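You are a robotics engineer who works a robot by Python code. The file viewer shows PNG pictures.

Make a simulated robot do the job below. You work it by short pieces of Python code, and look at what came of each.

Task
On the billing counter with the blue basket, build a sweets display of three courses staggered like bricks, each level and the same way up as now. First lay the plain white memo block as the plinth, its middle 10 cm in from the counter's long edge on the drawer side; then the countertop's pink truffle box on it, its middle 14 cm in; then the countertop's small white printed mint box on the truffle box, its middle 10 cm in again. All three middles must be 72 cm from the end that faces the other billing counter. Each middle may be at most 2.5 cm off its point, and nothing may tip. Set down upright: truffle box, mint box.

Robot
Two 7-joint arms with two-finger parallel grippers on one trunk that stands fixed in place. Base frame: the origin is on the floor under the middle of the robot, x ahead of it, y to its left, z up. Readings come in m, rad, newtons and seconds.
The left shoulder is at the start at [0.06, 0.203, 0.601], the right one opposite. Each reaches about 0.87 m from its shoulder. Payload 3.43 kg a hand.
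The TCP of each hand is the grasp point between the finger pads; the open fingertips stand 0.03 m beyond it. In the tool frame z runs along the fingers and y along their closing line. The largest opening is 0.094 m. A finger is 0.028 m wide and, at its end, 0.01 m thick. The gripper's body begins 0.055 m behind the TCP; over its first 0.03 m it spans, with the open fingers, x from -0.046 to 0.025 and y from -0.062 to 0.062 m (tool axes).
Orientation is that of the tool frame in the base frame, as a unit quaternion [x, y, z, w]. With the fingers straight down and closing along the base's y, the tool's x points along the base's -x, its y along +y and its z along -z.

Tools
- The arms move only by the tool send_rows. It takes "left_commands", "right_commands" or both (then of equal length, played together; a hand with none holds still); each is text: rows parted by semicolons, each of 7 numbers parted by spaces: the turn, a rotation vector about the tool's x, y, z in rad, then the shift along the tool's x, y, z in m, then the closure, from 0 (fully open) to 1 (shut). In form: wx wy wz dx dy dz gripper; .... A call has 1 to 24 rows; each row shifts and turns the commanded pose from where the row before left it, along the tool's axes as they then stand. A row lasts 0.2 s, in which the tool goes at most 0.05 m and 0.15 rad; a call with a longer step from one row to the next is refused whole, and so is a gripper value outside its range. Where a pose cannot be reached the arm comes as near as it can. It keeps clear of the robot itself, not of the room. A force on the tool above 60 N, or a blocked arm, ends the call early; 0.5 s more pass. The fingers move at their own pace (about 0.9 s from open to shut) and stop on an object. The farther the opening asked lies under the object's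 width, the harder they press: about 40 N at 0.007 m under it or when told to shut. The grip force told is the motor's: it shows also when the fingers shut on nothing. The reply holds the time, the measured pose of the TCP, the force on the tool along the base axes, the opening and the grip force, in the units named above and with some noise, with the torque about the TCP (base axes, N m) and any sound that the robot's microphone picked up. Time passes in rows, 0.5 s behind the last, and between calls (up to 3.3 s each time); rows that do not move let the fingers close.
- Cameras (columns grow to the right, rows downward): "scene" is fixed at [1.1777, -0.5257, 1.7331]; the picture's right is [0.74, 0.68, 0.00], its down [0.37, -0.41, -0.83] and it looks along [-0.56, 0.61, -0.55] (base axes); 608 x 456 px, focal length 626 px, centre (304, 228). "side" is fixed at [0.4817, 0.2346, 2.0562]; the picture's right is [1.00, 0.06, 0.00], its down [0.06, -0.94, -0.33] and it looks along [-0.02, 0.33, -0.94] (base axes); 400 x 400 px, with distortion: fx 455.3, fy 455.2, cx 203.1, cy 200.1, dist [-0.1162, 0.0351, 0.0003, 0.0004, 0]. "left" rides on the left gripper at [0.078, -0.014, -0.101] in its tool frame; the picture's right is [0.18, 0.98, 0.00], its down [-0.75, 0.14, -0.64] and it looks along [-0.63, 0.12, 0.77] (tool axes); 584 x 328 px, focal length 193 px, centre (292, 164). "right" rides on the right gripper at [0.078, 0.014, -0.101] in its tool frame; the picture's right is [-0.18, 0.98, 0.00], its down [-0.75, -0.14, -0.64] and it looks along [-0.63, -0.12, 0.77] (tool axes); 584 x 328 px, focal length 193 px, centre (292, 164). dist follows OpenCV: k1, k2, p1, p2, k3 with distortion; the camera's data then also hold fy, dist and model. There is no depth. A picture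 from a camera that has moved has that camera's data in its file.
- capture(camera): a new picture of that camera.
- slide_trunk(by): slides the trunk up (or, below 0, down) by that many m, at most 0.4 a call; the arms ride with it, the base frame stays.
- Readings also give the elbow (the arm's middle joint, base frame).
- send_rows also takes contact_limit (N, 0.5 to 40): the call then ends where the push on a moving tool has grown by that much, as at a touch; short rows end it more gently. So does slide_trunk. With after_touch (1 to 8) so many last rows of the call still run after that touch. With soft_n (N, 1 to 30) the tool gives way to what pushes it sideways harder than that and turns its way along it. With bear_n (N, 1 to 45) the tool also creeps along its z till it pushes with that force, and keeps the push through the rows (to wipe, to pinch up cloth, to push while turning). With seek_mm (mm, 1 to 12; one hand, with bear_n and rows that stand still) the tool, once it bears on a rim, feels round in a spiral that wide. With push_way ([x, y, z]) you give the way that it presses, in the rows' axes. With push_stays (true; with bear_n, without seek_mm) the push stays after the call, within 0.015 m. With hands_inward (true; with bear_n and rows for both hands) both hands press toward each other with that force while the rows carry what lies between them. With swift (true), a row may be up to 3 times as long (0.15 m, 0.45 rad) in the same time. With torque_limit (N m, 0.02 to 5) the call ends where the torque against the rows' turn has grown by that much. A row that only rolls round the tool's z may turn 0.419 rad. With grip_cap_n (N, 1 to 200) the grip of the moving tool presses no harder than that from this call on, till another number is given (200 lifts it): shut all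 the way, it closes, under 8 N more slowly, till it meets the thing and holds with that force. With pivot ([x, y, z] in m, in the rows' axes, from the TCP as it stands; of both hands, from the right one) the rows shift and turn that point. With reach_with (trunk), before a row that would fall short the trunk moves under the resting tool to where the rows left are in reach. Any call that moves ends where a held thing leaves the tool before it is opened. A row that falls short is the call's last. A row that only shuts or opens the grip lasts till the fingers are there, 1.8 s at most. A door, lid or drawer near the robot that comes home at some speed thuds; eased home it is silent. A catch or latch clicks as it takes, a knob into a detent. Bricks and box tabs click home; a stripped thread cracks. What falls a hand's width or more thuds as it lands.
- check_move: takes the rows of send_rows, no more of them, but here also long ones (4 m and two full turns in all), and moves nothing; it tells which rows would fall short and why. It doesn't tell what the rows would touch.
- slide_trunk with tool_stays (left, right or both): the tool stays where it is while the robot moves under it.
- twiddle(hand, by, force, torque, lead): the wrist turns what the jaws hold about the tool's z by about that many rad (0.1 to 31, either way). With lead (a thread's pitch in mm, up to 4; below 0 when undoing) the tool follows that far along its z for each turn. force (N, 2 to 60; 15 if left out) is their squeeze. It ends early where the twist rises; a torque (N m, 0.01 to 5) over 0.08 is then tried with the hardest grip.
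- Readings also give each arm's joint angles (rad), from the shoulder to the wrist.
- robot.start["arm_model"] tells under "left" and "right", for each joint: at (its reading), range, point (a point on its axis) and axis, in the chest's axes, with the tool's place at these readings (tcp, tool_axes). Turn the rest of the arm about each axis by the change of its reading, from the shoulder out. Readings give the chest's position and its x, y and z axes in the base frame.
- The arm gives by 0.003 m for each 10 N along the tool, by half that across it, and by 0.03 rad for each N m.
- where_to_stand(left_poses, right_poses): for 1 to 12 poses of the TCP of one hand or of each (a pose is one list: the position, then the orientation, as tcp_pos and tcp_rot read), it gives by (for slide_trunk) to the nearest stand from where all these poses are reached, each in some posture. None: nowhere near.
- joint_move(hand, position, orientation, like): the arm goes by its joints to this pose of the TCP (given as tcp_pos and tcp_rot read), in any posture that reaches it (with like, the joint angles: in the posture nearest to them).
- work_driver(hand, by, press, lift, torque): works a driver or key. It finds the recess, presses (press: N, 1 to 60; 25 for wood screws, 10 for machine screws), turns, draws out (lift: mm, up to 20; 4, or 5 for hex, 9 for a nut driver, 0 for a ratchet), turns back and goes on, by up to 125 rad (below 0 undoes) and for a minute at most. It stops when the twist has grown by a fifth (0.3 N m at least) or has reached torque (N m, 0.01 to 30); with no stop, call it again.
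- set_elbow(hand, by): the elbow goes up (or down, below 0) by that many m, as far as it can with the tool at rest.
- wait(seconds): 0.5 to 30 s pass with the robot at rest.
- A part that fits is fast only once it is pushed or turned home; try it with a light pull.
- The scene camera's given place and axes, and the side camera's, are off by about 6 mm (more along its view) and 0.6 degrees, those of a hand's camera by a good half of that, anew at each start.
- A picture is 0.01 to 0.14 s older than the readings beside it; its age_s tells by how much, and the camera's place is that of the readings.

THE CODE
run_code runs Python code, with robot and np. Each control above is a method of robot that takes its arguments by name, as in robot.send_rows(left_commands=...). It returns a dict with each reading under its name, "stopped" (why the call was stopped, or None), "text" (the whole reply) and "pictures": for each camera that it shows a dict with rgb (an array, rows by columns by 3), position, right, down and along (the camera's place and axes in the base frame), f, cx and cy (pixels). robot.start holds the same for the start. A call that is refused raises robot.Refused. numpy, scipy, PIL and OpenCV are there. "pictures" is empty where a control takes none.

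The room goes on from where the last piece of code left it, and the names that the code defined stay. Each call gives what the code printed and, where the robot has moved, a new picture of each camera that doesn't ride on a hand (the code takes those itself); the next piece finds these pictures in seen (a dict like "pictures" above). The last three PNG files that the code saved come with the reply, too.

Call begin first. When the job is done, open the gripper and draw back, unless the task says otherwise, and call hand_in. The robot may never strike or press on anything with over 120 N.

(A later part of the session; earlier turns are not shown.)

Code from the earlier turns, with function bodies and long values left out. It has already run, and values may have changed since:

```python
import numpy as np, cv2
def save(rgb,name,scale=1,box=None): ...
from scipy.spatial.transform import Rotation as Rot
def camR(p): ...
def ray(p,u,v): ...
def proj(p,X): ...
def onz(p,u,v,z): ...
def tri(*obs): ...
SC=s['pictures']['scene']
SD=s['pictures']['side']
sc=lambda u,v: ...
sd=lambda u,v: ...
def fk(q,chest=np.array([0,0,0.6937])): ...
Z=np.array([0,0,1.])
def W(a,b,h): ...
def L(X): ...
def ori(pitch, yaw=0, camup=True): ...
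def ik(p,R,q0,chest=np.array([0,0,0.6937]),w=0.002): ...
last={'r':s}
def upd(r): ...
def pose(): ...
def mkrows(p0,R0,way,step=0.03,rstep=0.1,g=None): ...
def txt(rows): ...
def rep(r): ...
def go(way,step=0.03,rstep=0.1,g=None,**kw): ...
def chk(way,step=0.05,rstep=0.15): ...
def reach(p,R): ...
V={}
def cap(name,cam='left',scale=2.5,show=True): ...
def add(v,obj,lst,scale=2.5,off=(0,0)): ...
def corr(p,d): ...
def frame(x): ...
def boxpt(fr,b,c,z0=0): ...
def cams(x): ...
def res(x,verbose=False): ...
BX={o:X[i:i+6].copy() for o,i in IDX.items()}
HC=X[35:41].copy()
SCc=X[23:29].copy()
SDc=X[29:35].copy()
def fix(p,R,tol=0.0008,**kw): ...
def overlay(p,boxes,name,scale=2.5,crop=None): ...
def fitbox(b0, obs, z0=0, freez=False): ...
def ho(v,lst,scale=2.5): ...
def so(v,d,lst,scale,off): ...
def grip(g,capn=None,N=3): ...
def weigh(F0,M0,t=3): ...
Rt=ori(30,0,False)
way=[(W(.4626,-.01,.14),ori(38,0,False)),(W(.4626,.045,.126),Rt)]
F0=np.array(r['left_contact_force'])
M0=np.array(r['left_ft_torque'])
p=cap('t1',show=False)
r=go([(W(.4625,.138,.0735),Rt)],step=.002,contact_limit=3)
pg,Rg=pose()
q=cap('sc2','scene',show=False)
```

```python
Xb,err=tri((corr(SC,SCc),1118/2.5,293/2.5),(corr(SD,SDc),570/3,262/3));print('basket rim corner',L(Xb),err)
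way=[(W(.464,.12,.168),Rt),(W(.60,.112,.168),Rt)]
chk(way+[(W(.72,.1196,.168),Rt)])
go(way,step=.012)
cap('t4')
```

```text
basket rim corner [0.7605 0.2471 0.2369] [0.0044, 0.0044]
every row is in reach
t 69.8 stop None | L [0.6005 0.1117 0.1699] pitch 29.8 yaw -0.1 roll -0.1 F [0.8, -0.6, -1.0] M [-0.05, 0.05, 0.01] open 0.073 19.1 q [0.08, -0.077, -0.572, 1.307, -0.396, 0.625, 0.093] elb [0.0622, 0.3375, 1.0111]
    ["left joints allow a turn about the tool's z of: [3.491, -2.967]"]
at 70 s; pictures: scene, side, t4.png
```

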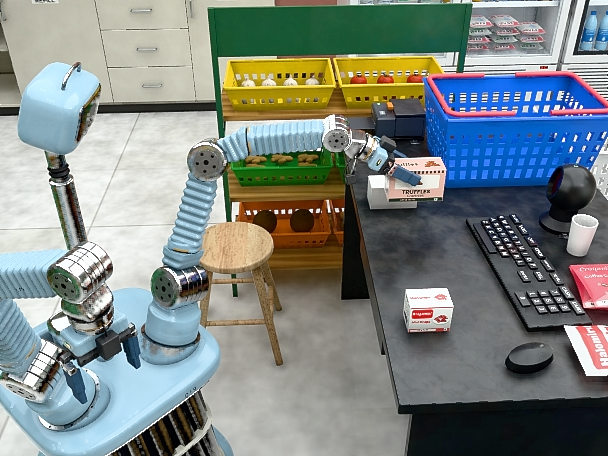

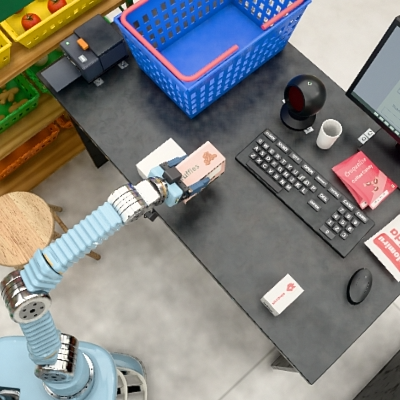

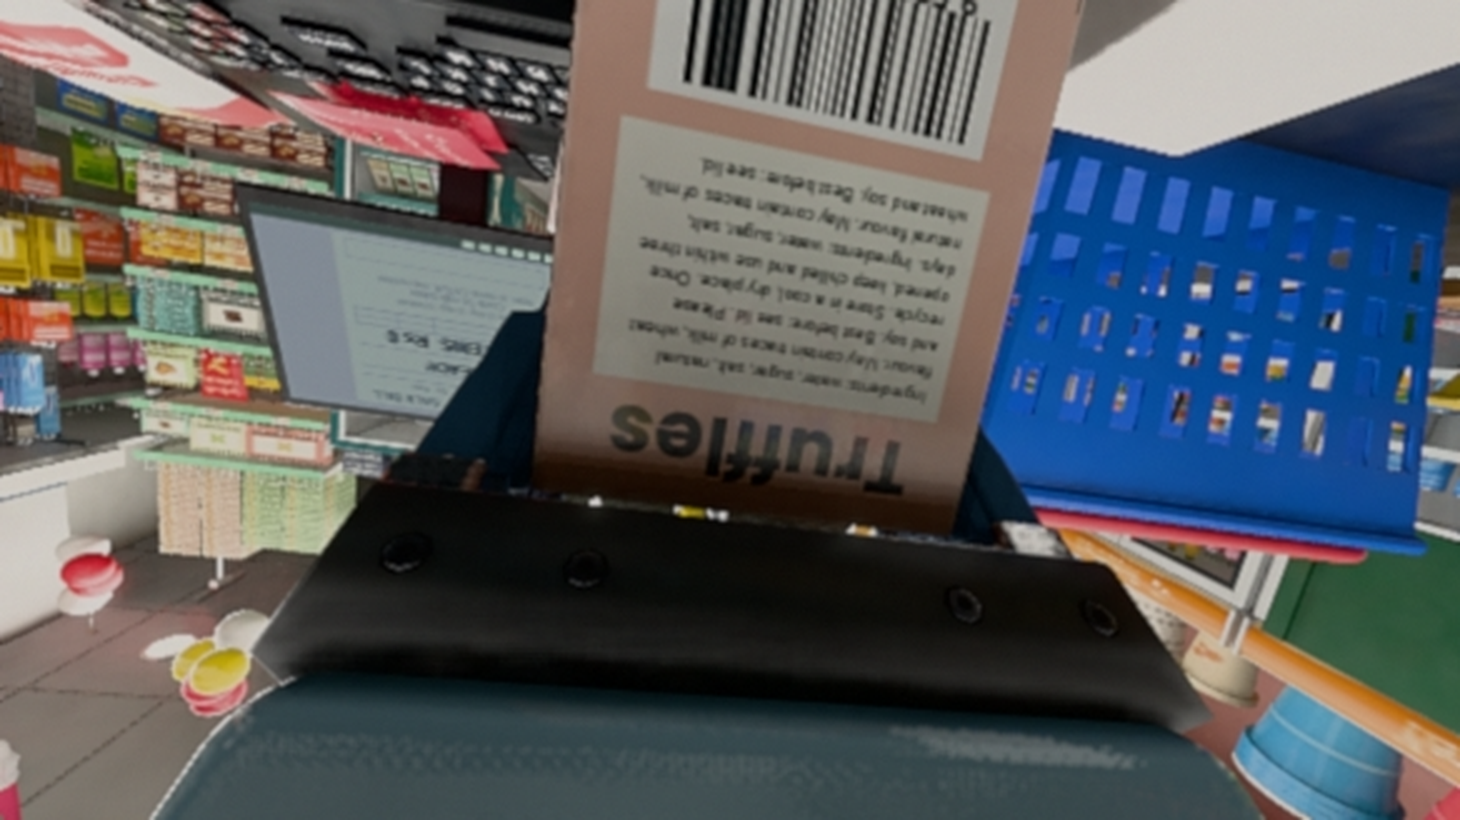

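```python
go([(W(.72,.1195,.166),Rt)],step=.01)
go([(W(.72,.1195,.154),Rt)],step=.003)
r=upd(robot.wait(seconds=2));rep(r)
tb=BX['truf'].copy();lp=L(pose()[0]);tb[:3]=[lp[0],lp[1]+.0194,0];zb=lp[2]-.0743
q=cap('sc3','scene',show=False);overlay(corr(q,SCc),[(BX['memo'],0),(tb,zb)],'sc3.png',7,(335,115,475,225))
q=cap('sd4','side',show=False);overlay(corr(q,SDc),[(BX['memo'],0),(tb,zb)],'sd4.png',8,(110,100,220,210))
p=cap('t5',show=False);overlay(corr(p,HC),[(BX['memo'],0),(tb,zb)],'t5.png')
```

```text
t 72.6 stop None | L [0.7194 0.1212 0.1656] pitch 29.7 yaw -0.2 roll 0.3 F [1.0, -0.2, -2.0] M [-0.04, 0.03, -0.01] open 0.073 18.9 q [0.278, 0.063, -0.883, 1.096, 0.433, 0.735, -0.616] elb [0.0962, 0.3575, 1.0011]
    ["left joints allow a turn about the tool's z of: [2.443, -3.84]"]
t 73.7 stop None | L [0.7212 0.1182 0.1558] pitch 30.4 yaw 0.4 roll -0.0 F [-0.3, 0.4, -1.5] M [-0.07, 0.0, -0.02] open 0.073 19.4 q [0.269, 0.049, -0.881, 1.136, 0.41, 0.714, -0.602] elb [0.0907, 0.3529, 1.0026]
    ["left joints allow a turn about the tool's z of: [2.269, -3.84]"]
t 75.7 stop None | L [0.7208 0.1184 0.1557] pitch 30.4 yaw 0.4 roll -0.1 F [0.7, 0.1, -1.3] M [-0.02, 0.03, 0.03] open 0.073 18.9 q [0.269, 0.049, -0.881, 1.134, 0.41, 0.714, -0.602] elb [0.0913, 0.3548, 1.0032]
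at 76 s; pictures: scene, side, sc3.png, sd4.png, t5.png
```

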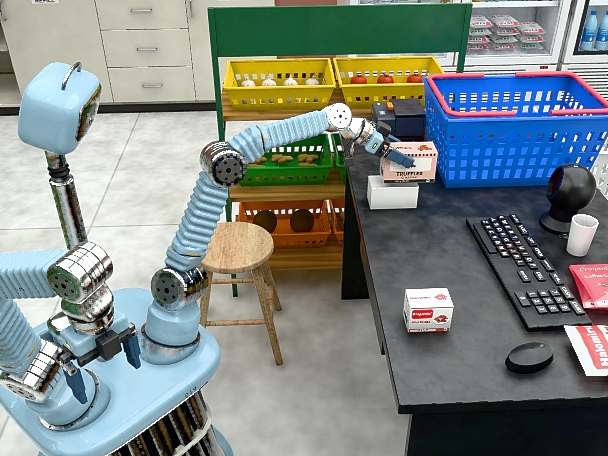

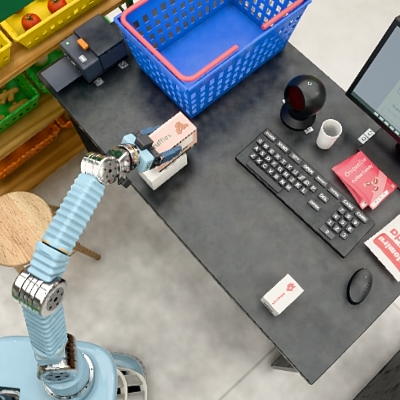

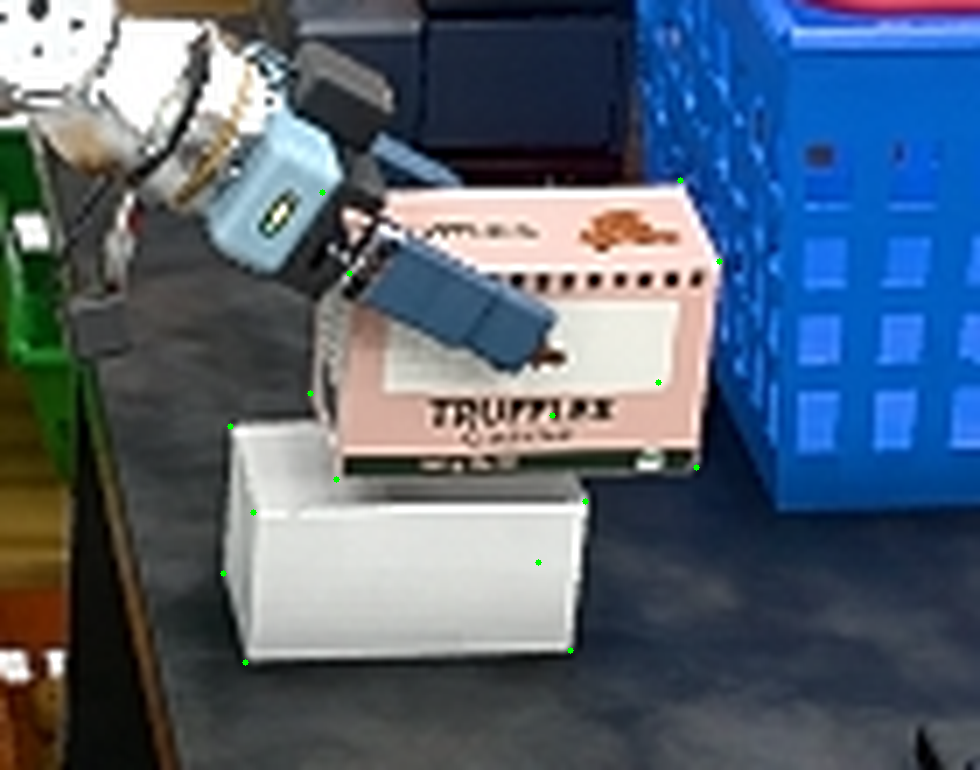

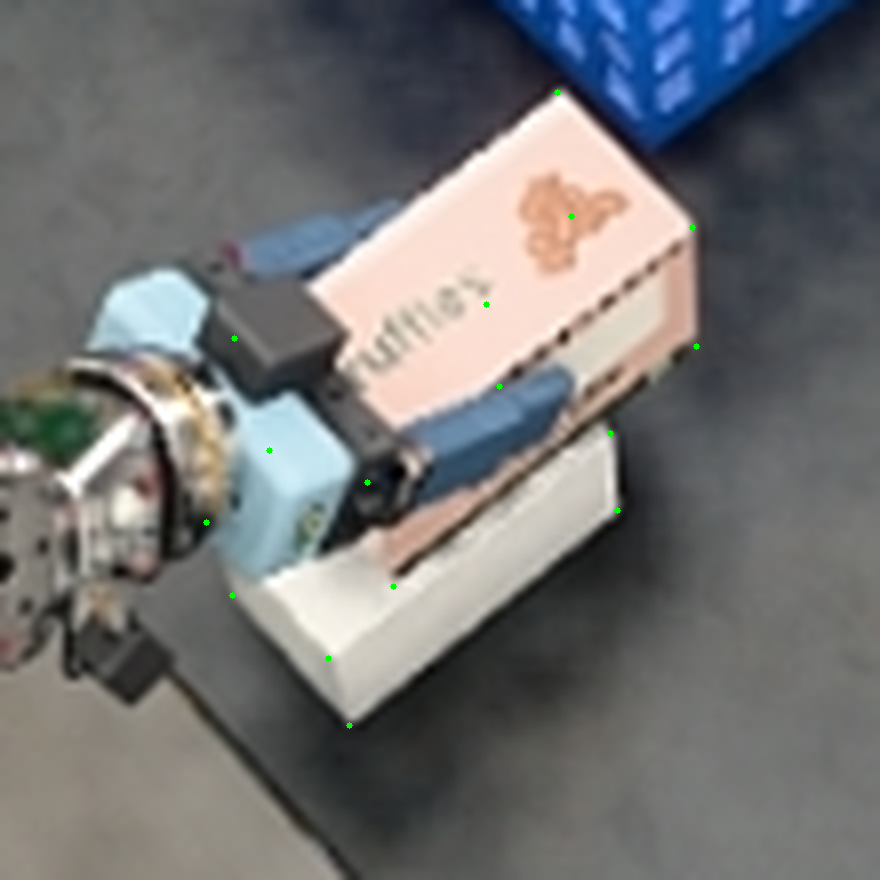

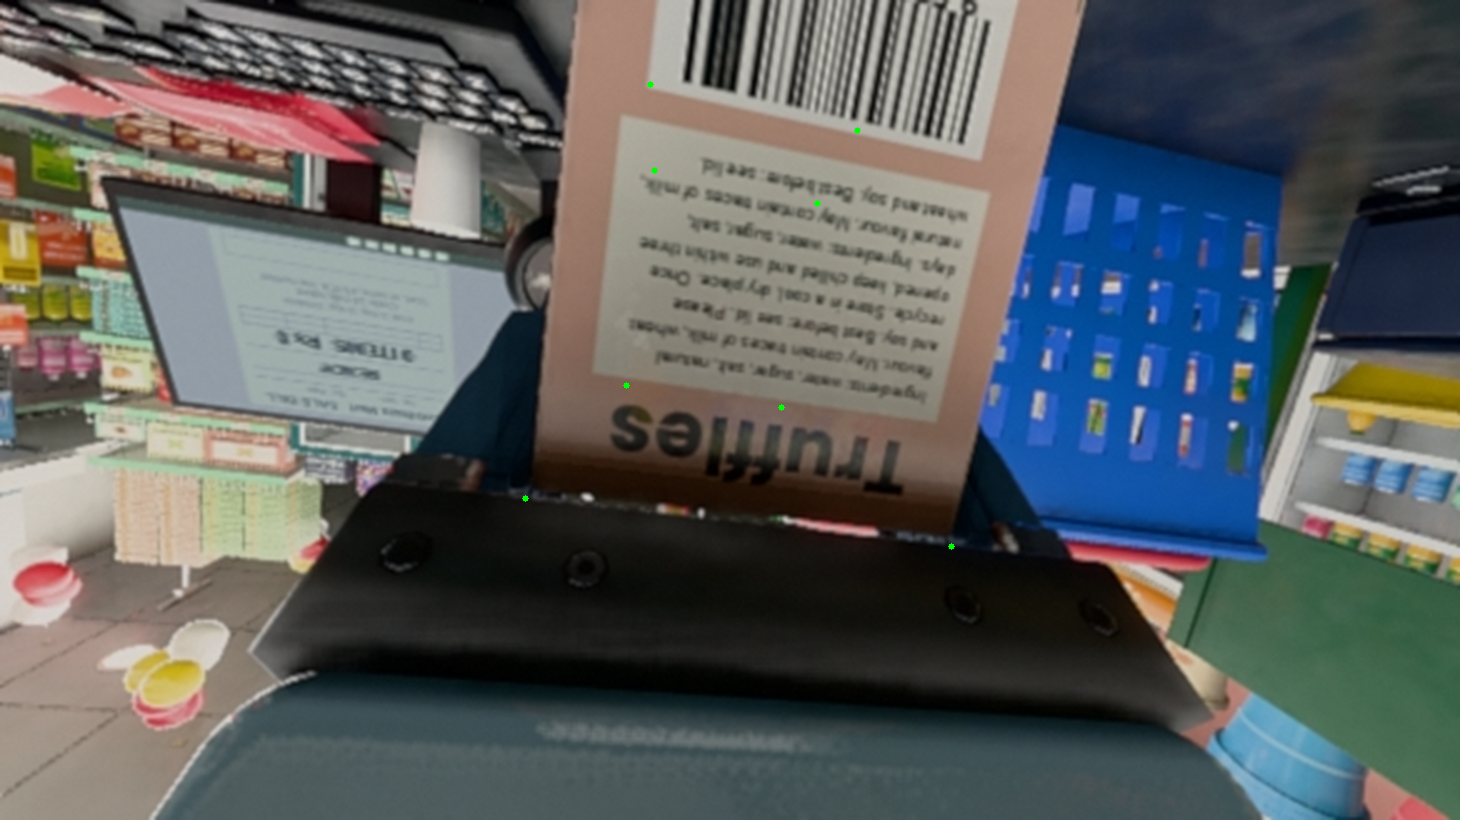

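```python
r=go([(W(.7205,.119,.137),Rt)],step=.0015,contact_limit=3)
r=upd(robot.wait(seconds=1.5));rep(r)
q=cap('sc4','scene',show=False);save(q['rgb'],'sc4.png',7,(335,115,475,225))
```

```text
t 78.3 stop stopped in row 10 (left hand): the force on the tool changed by as much as was asked; the commanded pose now lies on the row's line, as far along as the tool got | L [0.7198 0.1193 0.1435] pitch 29.9 yaw -0.0 roll 0.0 F [-0.7, 0.0, -0.2] M [0.04, 0.01, 0.0] open 0.073 19.0 q [0.274, 0.042, -0.874, 1.183, 0.44, 0.674, -0.646] elb [0.0916, 0.3529, 1.003]
    ["left joints allow a turn about the tool's z of: [2.269, -3.665]", "stopped in row 10 (left hand): the force on the tool changed by as much as was asked; the commanded pose now lies on the row's line, as far along as the tool got"]
t 79.8 stop None | L [0.7198 0.1194 0.1435] pitch 29.9 yaw -0.0 roll 0.0 F [-0.4, -2.0, 0.4] M [0.06, 0.03, 0.0] open 0.073 18.4 q [0.274, 0.042, -0.874, 1.183, 0.44, 0.674, -0.646] elb [0.0916, 0.3529, 1.003]
at 80 s; pictures: scene, side, sc4.png
```

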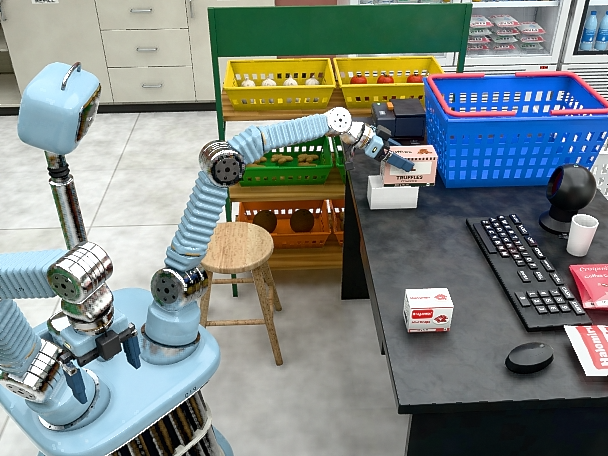

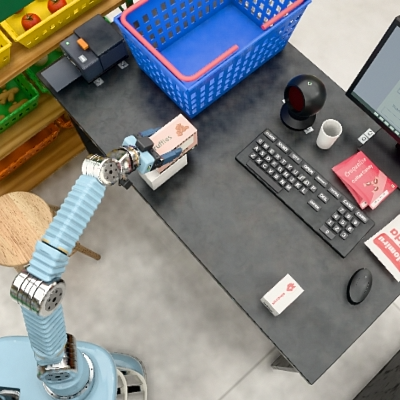

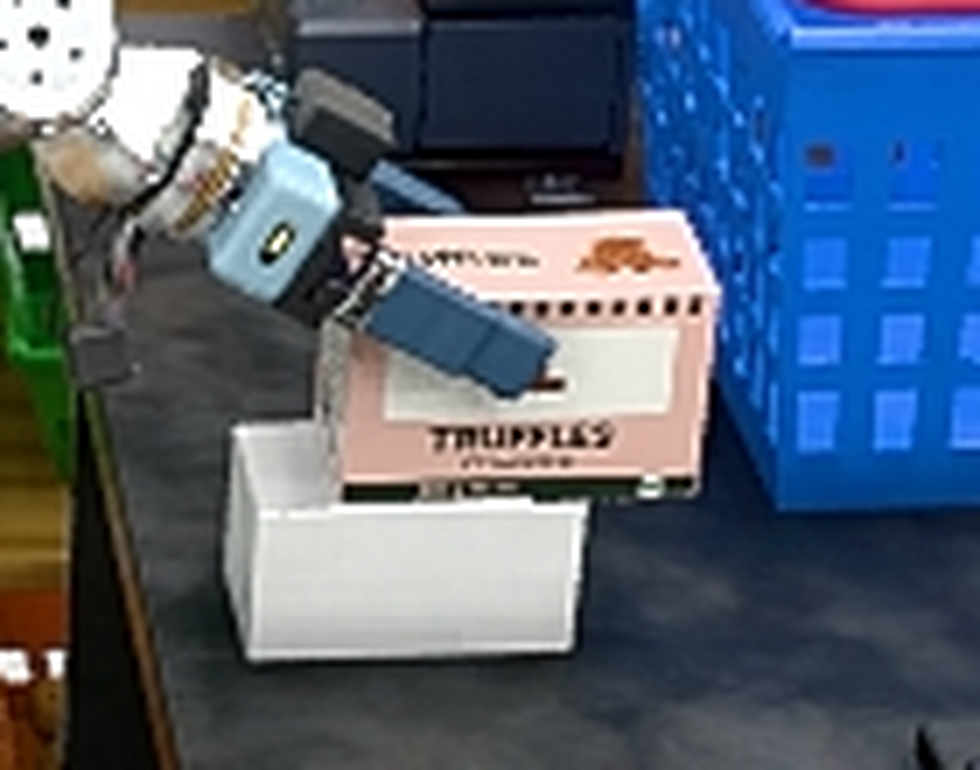

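```python
cap('t6',show=False)
grip(0.14,None,4)
r=upd(robot.wait(seconds=1))
cap('t7')
grip(0.0,None,3)
q=cap('sc5','scene',show=False);save(q['rgb'],'sc5.png',7,(335,115,475,225))
```

```text
t 80.9 stop None | L [0.7199 0.1198 0.1433] pitch 30.1 yaw -0.2 roll -0.1 F [1.2, 0.9, 0.3] M [-0.01, 0.0, 0.03] open 0.081 0.0 q [0.276, 0.044, -0.874, 1.18, 0.442, 0.675, -0.646] elb [0.0916, 0.3529, 1.003]
    ["left joints allow a turn about the tool's z of: [2.269, -3.665]"]
t 82.9 stop None | L [0.7195 0.1206 0.1444] pitch 30.2 yaw 0.0 roll -0.0 F [0.2, -0.6, -0.1] M [0.0, -0.03, -0.03] open 0.0941 0.0 q [0.278, 0.047, -0.876, 1.178, 0.445, 0.679, -0.648] elb [0.0897, 0.3546, 1.0037]
    ["left joints allow a turn about the tool's z of: [2.269, -3.665]"]
at 83 s; pictures: scene, side, t7.png, sc5.png
```

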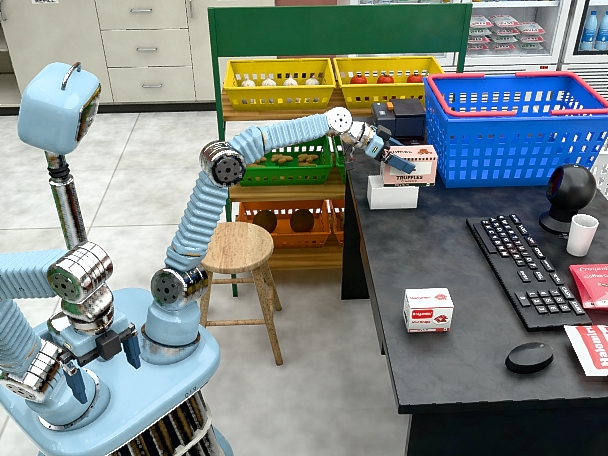

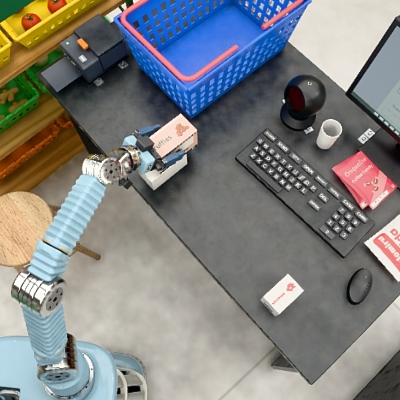

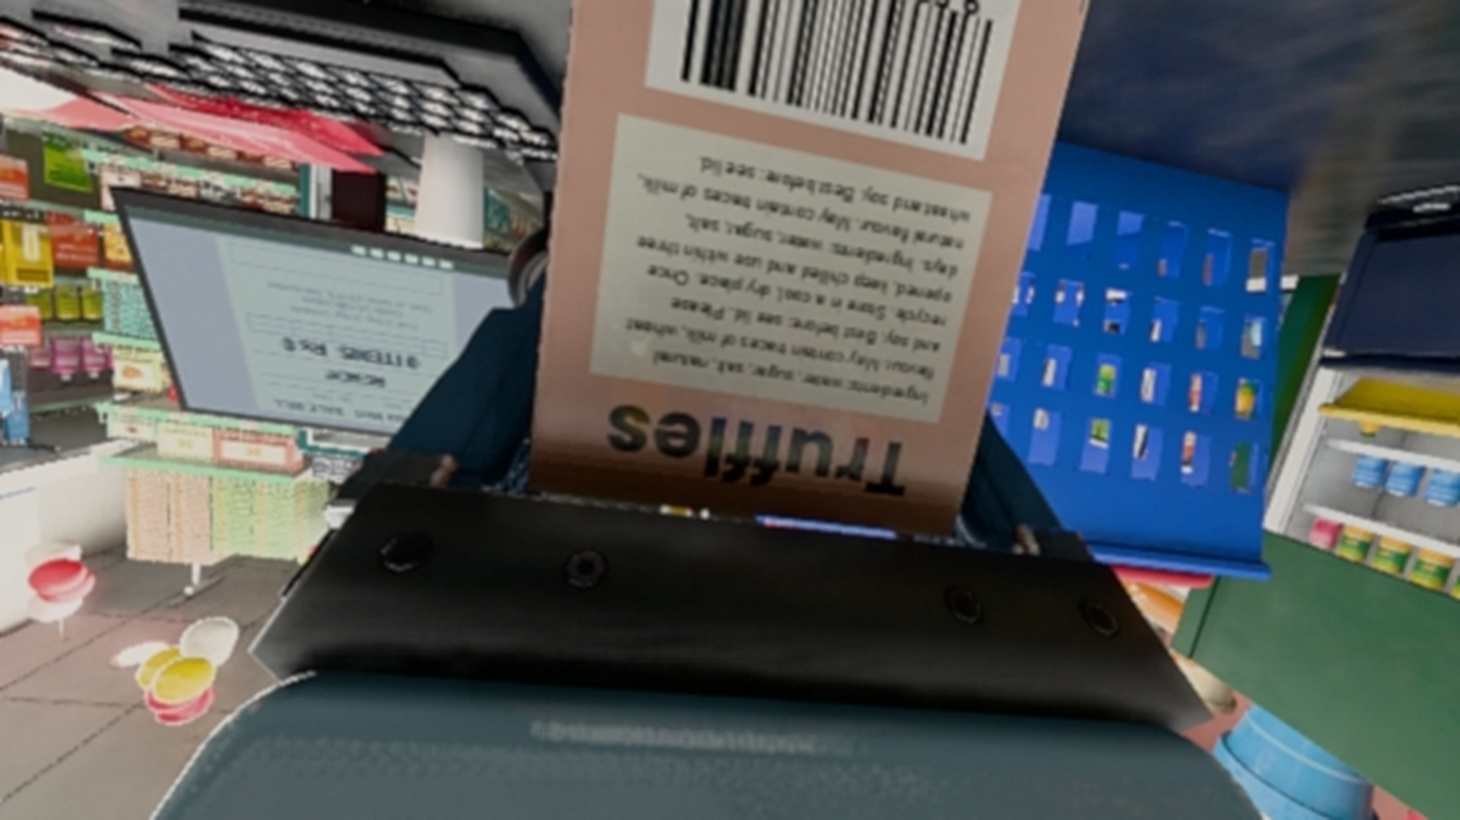

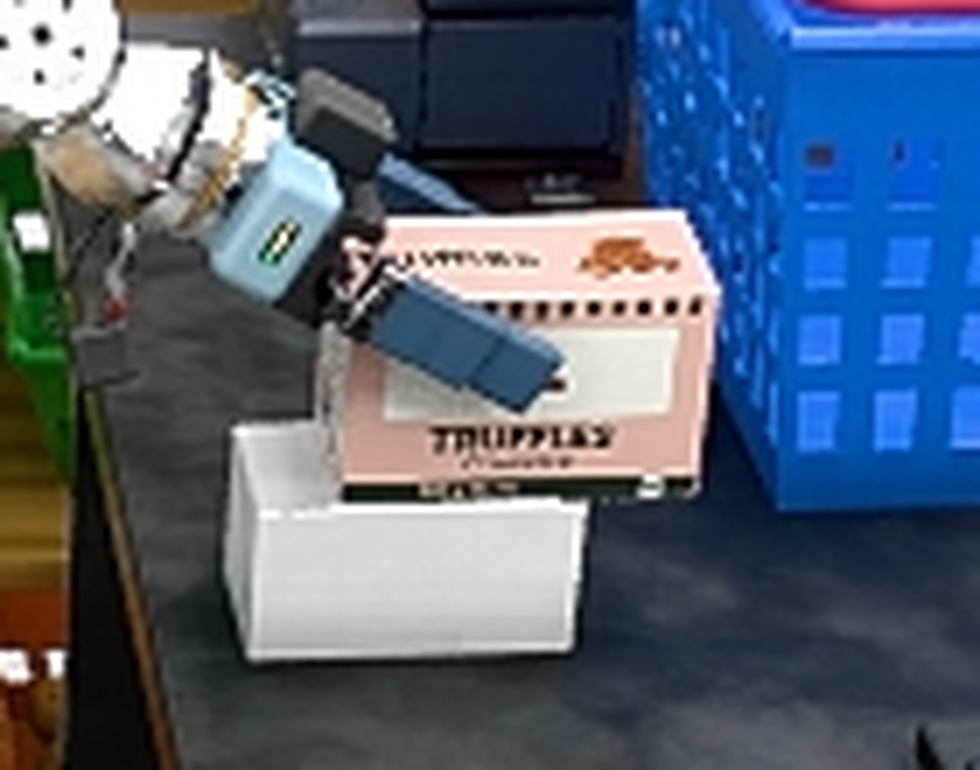

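```python
go([(W(.72,.02,.20),Rt)],step=.008)
BX['truf'][:3]=[.72,.1392,0]
r=upd(robot.wait(seconds=.6))
p=cap('t8',show=False);overlay(corr(p,HC),[(BX['memo'],0),(BX['truf'],.0685)],'t8.png')
Rn=ori(26,0,False)
way=[(W(.66,-.02,.19),Rt),(W(.40,-.02,.16),Rt),(W(.2202,.005,.105),Rn)]
chk(way+[(W(.2202,.092,.052),Rn),(W(.2202,.092,.10),Rn),(W(.45,.09,.23),Rn),(W(.72,.095,.235),Rn)])
go(way,step=.025)
r=upd(robot.wait(seconds=.6))
p=cap('n0',show=False);overlay(corr(p,HC),[(BX['mint'],0)],'n0.png')
```

```text
t 86.3 stop None | L [0.7196 0.0181 0.1986] pitch 29.8 yaw -0.1 roll 0.0 F [-0.1, 0.8, 0.2] M [-0.02, -0.01, 0.0] open 0.0941 0.1 q [0.335, -0.312, -0.529, 1.358, -0.106, 0.737, -0.318] elb [-0.0169, 0.3119, 1.0094]
    ["left joints allow a turn about the tool's z of: [3.142, -3.665]"]
every row is in reach
t 92.6 stop None | L [0.2214 0.0044 0.1057] pitch 26.0 yaw 0.1 roll -0.2 F [0.0, -0.5, -0.9] M [0.02, -0.02, 0.02] open 0.0941 0.2 q [1.953, -0.531, 1.765, 1.587, -0.871, 0.635, 1.25] elb [0.1604, 0.1603, 1.023]
    ["left joints allow a turn about the tool's z of: [4.363, -3.142]"]
at 93 s; pictures: scene, side, t8.png, n0.png
```

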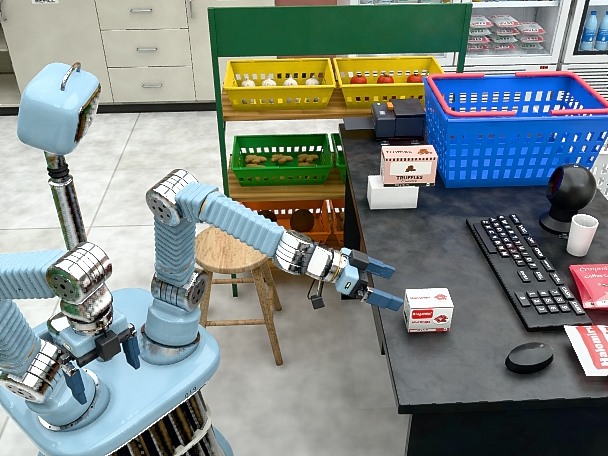

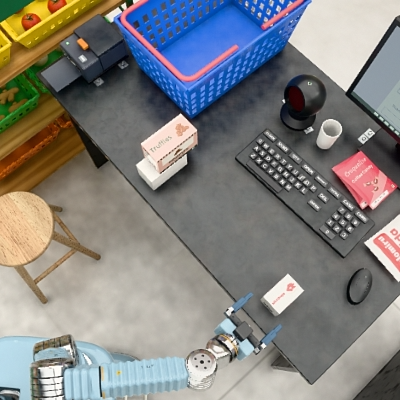

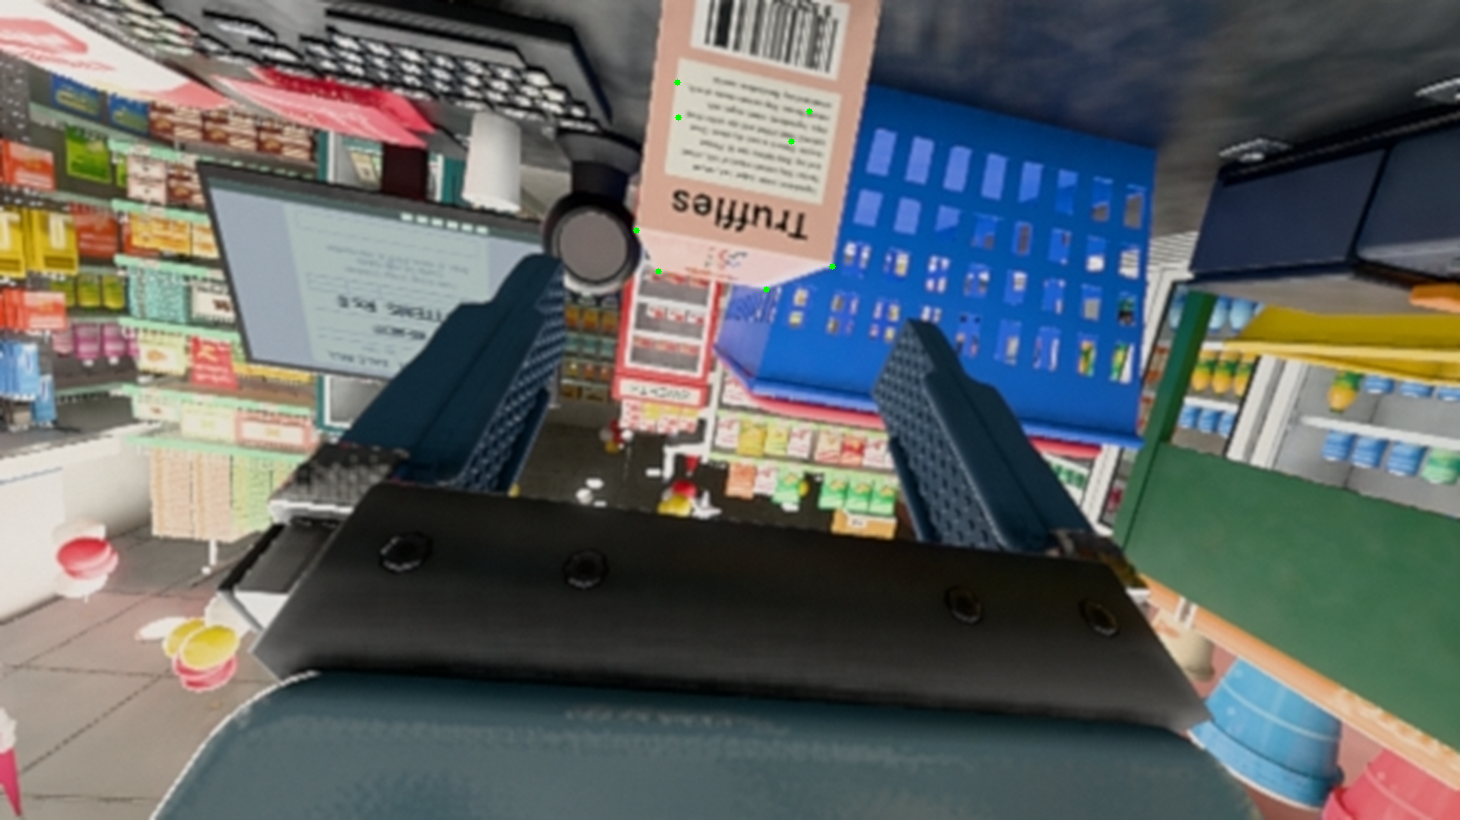

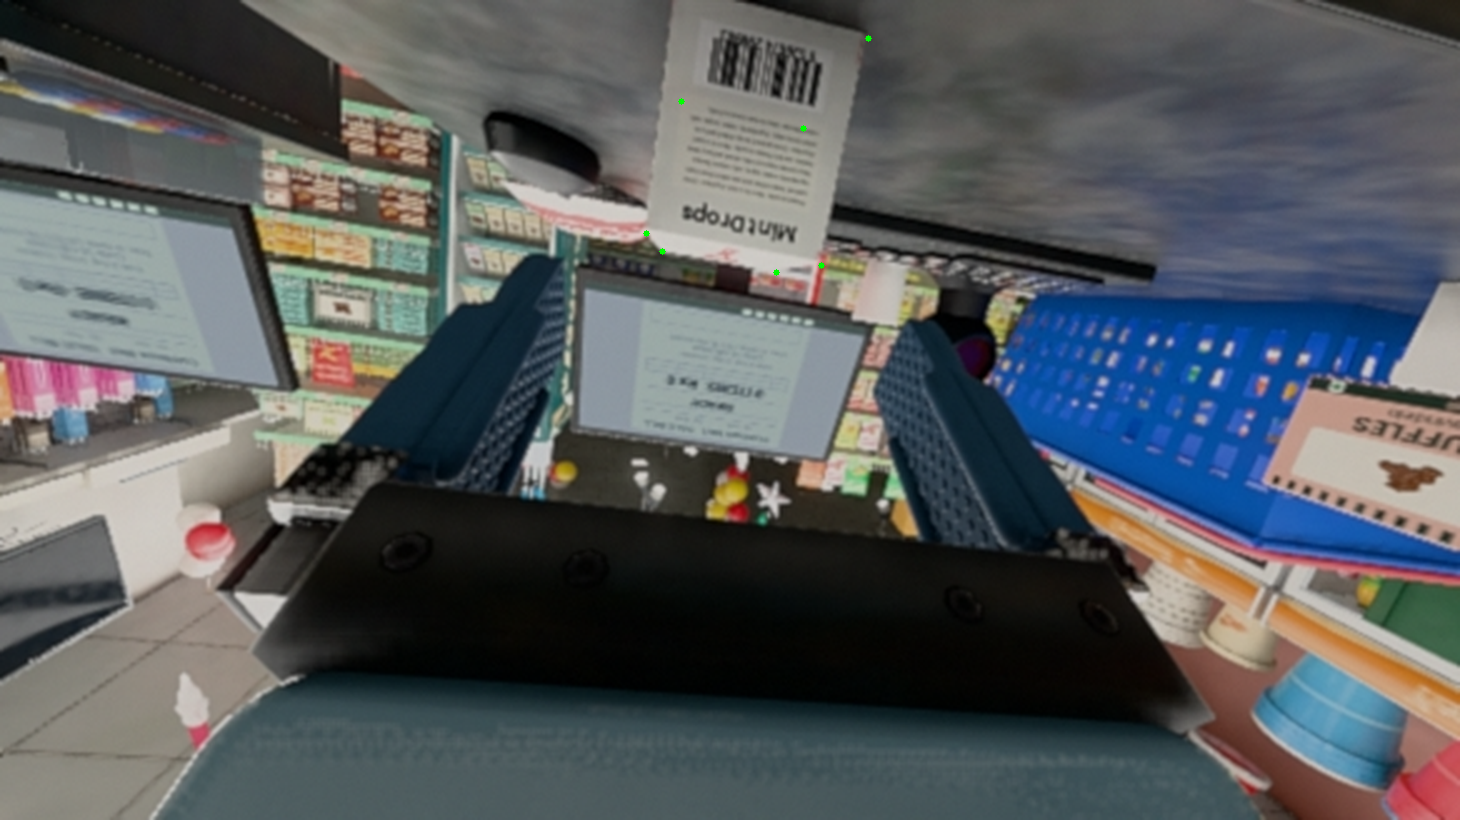

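```python
chk([(W(.2202,.092,.053),Rn),(W(.2202,.092,.10),Rn),(W(.45,.08,.23),Rn),(W(.72,.095,.232),Rn)])
r=go([(W(.2202,.092,.053),Rn)],step=.005,contact_limit=3)
r=upd(robot.wait(seconds=3));rep(r);F0=np.array(r['left_contact_force']);M0=np.array(r['left_ft_torque'])
p=cap('n1',show=False);overlay(corr(p,HC),[(BX['mint'],0)],'n1.png')
q=cap('sc6','scene',show=False);save(q['rgb'],'sc6.png',6,(310,240,480,370))
```

```text
left hand would fall short: row 3 (row 3: joint 1 at its end (1 is at the shoulder); short by 0.009 m and 0.0 rad; another posture of the arm reaches the last pose; with reach_with the robot looks for a place from which the rows are in reach)
t 97.8 stop None | L [0.2181 0.0848 0.0577] pitch 26.0 yaw -0.0 roll 0.3 F [-0.1, 0.1, 0.3] M [0.0, 0.0, -0.03] open 0.0941 0.1 q [2.255, -0.89, 1.571, 1.445, 0.099, 0.387, 0.557] elb [0.2584, 0.1053, 0.9622]
    ['left hand out of reach, approached as far as the arm can: row 20 (row 20: joint 1 at its end (1 is at the shoulder); short by 0.005 m and 0.0 rad)', "left joints allow a turn about the tool's z of: [3.665, -2.618]"]
t 100.8 stop None | L [0.2184 0.0848 0.0579] pitch 26.0 yaw -0.0 roll 0.3 F [0.5, 1.2, 1.3] M [0.0, 0.0, -0.01] open 0.0941 0.0 q [2.255, -0.89, 1.571, 1.445, 0.098, 0.387, 0.559] elb [0.2588, 0.1046, 0.9579]
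at 101 s; pictures: scene, side, n1.png, sc6.png
```

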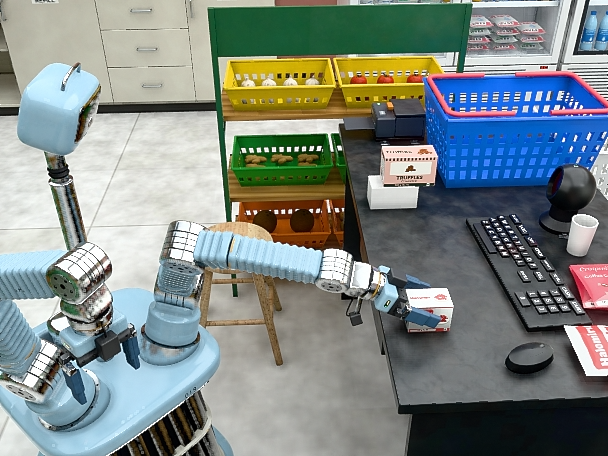

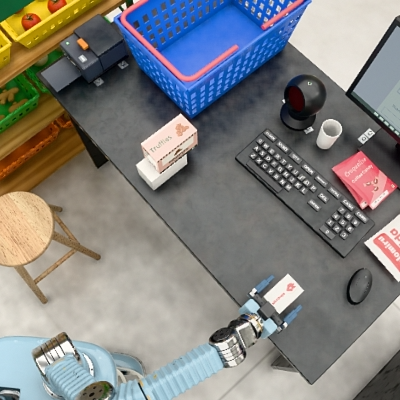

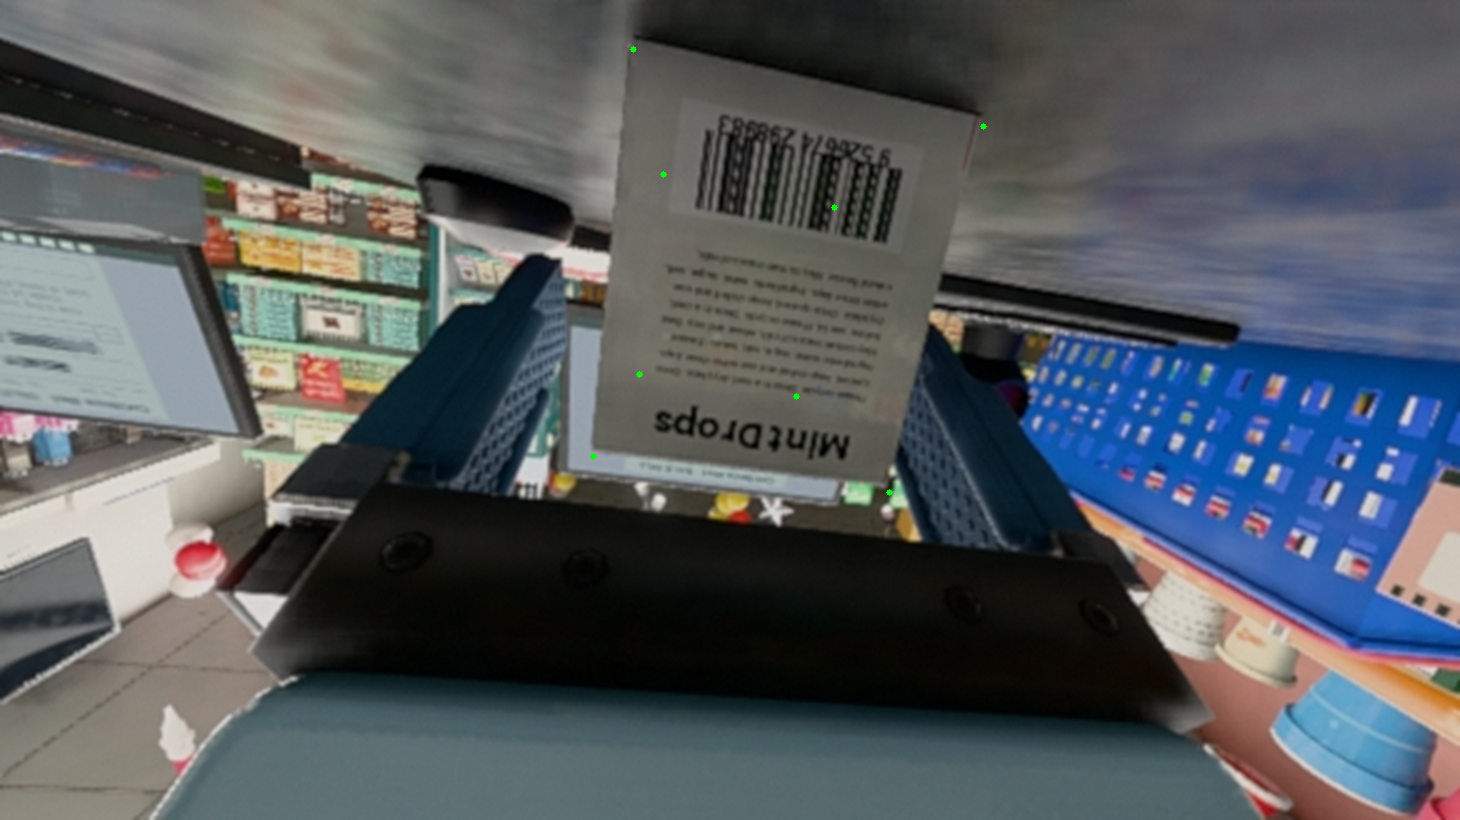

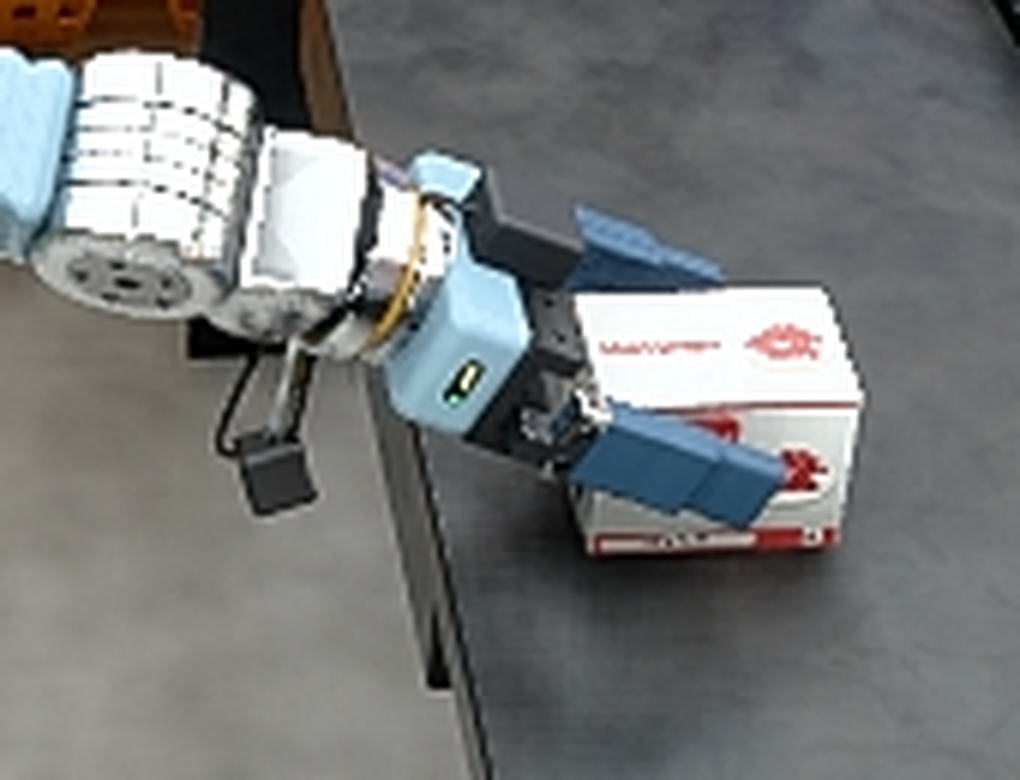

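```python
way=[(W(.219,.005,.105),Rn),(W(.26,-.09,.20),ori(35,0,False))]
chk(way)
go(way[:1],step=.01)
go(way[1:],step=.02)
p,R=pose()
q,err=ik(p,R,np.array([-0.4,0.15,-0.3,1.5,-1.1,1.0,1.1]));print(q,err,fk(q)[2][3])
```

```text
every row is in reach
t 103.1 stop None | L [0.2193 0.0054 0.1058] pitch 25.9 yaw 0.1 roll -0.3 F [0.4, 0.7, 0.2] M [0.0, 0.02, -0.01] open 0.0941 0.1 q [1.958, -0.885, 1.384, 1.576, 0.066, 0.483, 0.574] elb [0.1921, 0.0645, 0.9814]
    ["left joints allow a turn about the tool's z of: [4.363, -3.142]"]
t 105.3 stop None | L [ 0.2606 -0.0911  0.1976] pitch 35.1 yaw -0.0 roll 0.3 F [0.4, 0.6, 0.2] M [-0.01, 0.0, 0.0] open 0.0941 0.1 q [1.644, -0.768, 1.168, 1.45, 0.007, 0.935, 0.475] elb [0.1102, 0.0805, 1.0113]
    ["left joints allow a turn about the tool's z of: [4.014, -3.142]"]
[-0.6013  0.0697 -0.1497  1.4606 -1.1958  1.3894  1.1895] 8.776828588786158e-06 [0.1106 0.2917 1.0243]
at 105 s; pictures: scene, side
```

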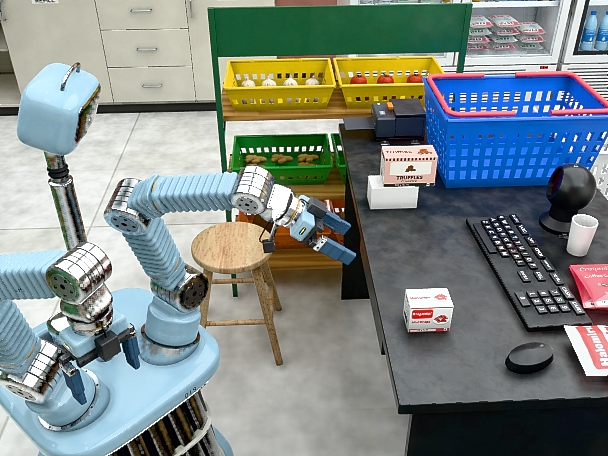

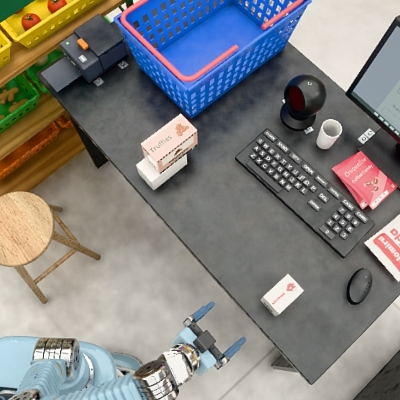

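```python
qc=np.array(last['r']['left_joint angles'])
path=np.array([L(fk(qc+(q-qc)*t)[0]) for t in np.linspace(0,1,9)]);print(path)
if path[:,1].max()<-0.02 or path[:,2].min()>0.14:
    r=upd(robot.joint_move(hand='left',position=[float(x) for x in p],orientation=[float(x) for x in Rot.from_matrix(R).as_quat()],like=[float(x) for x in q]));rep(r)
    chk([(W(.2202,.005,.105),Rn),(W(.2202,.092,.053),Rn),(W(.2202,.092,.10),Rn),(W(.45,.08,.23),Rn),(W(.72,.095,.232),Rn)])
```

```text
[[ 0.2628 -0.0926  0.2036]
 [ 0.3115 -0.1255  0.2551]
 [ 0.3599 -0.1356  0.2762]
 [ 0.394  -0.1263  0.2733]
 [ 0.4055 -0.1061  0.2551]
 [ 0.3928 -0.085   0.2307]
 [ 0.36   -0.072   0.2087]
 [ 0.3134 -0.0728  0.196 ]
 [ 0.2606 -0.0911  0.1976]]
t 109.5 stop None | L [ 0.261  -0.0906  0.1971] pitch 35.5 yaw 0.1 roll 0.4 F [-1.1, 0.0, 0.0] M [0.04, 0.01, 0.0] open 0.0941 0.0 q [-0.6, 0.065, -0.14, 1.452, -1.194, 1.403, 1.183] elb [0.109, 0.2934, 1.0246]
every row is in reach
at 110 s; pictures: scene, side
```

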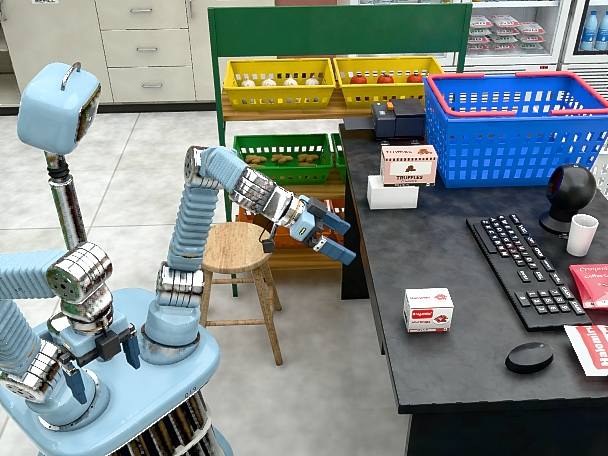

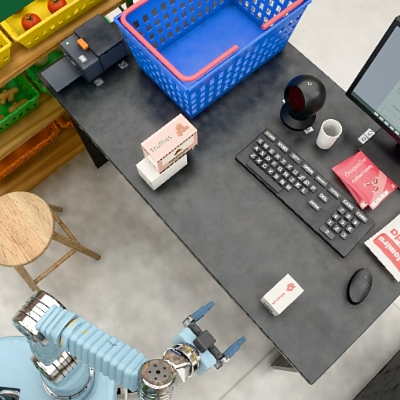

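```python
go([(W(.2202,.005,.105),Rn)],step=.015)
r=upd(robot.wait(seconds=.6))
p=cap('n2',show=False);overlay(corr(p,HC),[(BX['mint'],0)],'n2.png')
a=np.asarray(V['n0']['rgb']).astype(float)[10:100,240:370].mean(2);b=np.asarray(p['rgb']).astype(float)[10:100,240:370].mean(2)
sh_,resp=cv2.phaseCorrelate(a,b);print(sh_,resp)
if np.hypot(*sh_)<5 and resp>0.2:
    r=go([(W(.2202,.092,.053),Rn)],step=.005,contact_limit=3)
    r=upd(robot.wait(seconds=3));rep(r);F0=np.array(r['left_contact_force']);M0=np.array(r['left_ft_torque'])
    p=cap('n3',show=False);overlay(corr(p,HC),[(BX['mint'],0)],'n3.png')
```

```text
t 112.0 stop None | L [0.2204 0.0034 0.1066] pitch 25.5 yaw -0.2 roll -0.1 F [-0.2, 0.2, -0.5] M [-0.02, -0.01, 0.03] open 0.0941 0.1 q [-0.452, 0.225, -0.255, 1.587, -1.435, 1.021, 1.484] elb [0.1633, 0.2762, 1.0166]
    ["left joints allow a turn about the tool's z of: [4.363, -1.396]"]
(1.7827217295192668, -2.1116871520727187) 0.8023570868420669
t 117.7 stop None | L [0.2206 0.0925 0.0521] pitch 26.1 yaw -0.2 roll 0.0 F [-1.3, -0.9, 0.1] M [0.01, -0.02, 0.03] open 0.0941 0.1 q [-0.278, 0.398, -0.314, 1.44, -1.412, 0.798, 1.475] elb [0.2246, 0.272, 0.9886]
    ["left joints allow a turn about the tool's z of: [4.363, -1.571]"]
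t 120.7 stop None | L [0.2202 0.0924 0.0522] pitch 26.1 yaw -0.2 roll 0.0 F [0.2, -0.2, 0.4] M [-0.01, 0.03, 0.0] open 0.0941 0.0 q [-0.278, 0.398, -0.312, 1.438, -1.41, 0.798, 1.475] elb [0.2249, 0.2753, 0.9917]
at 121 s; pictures: scene, side, n2.png, n3.png
```

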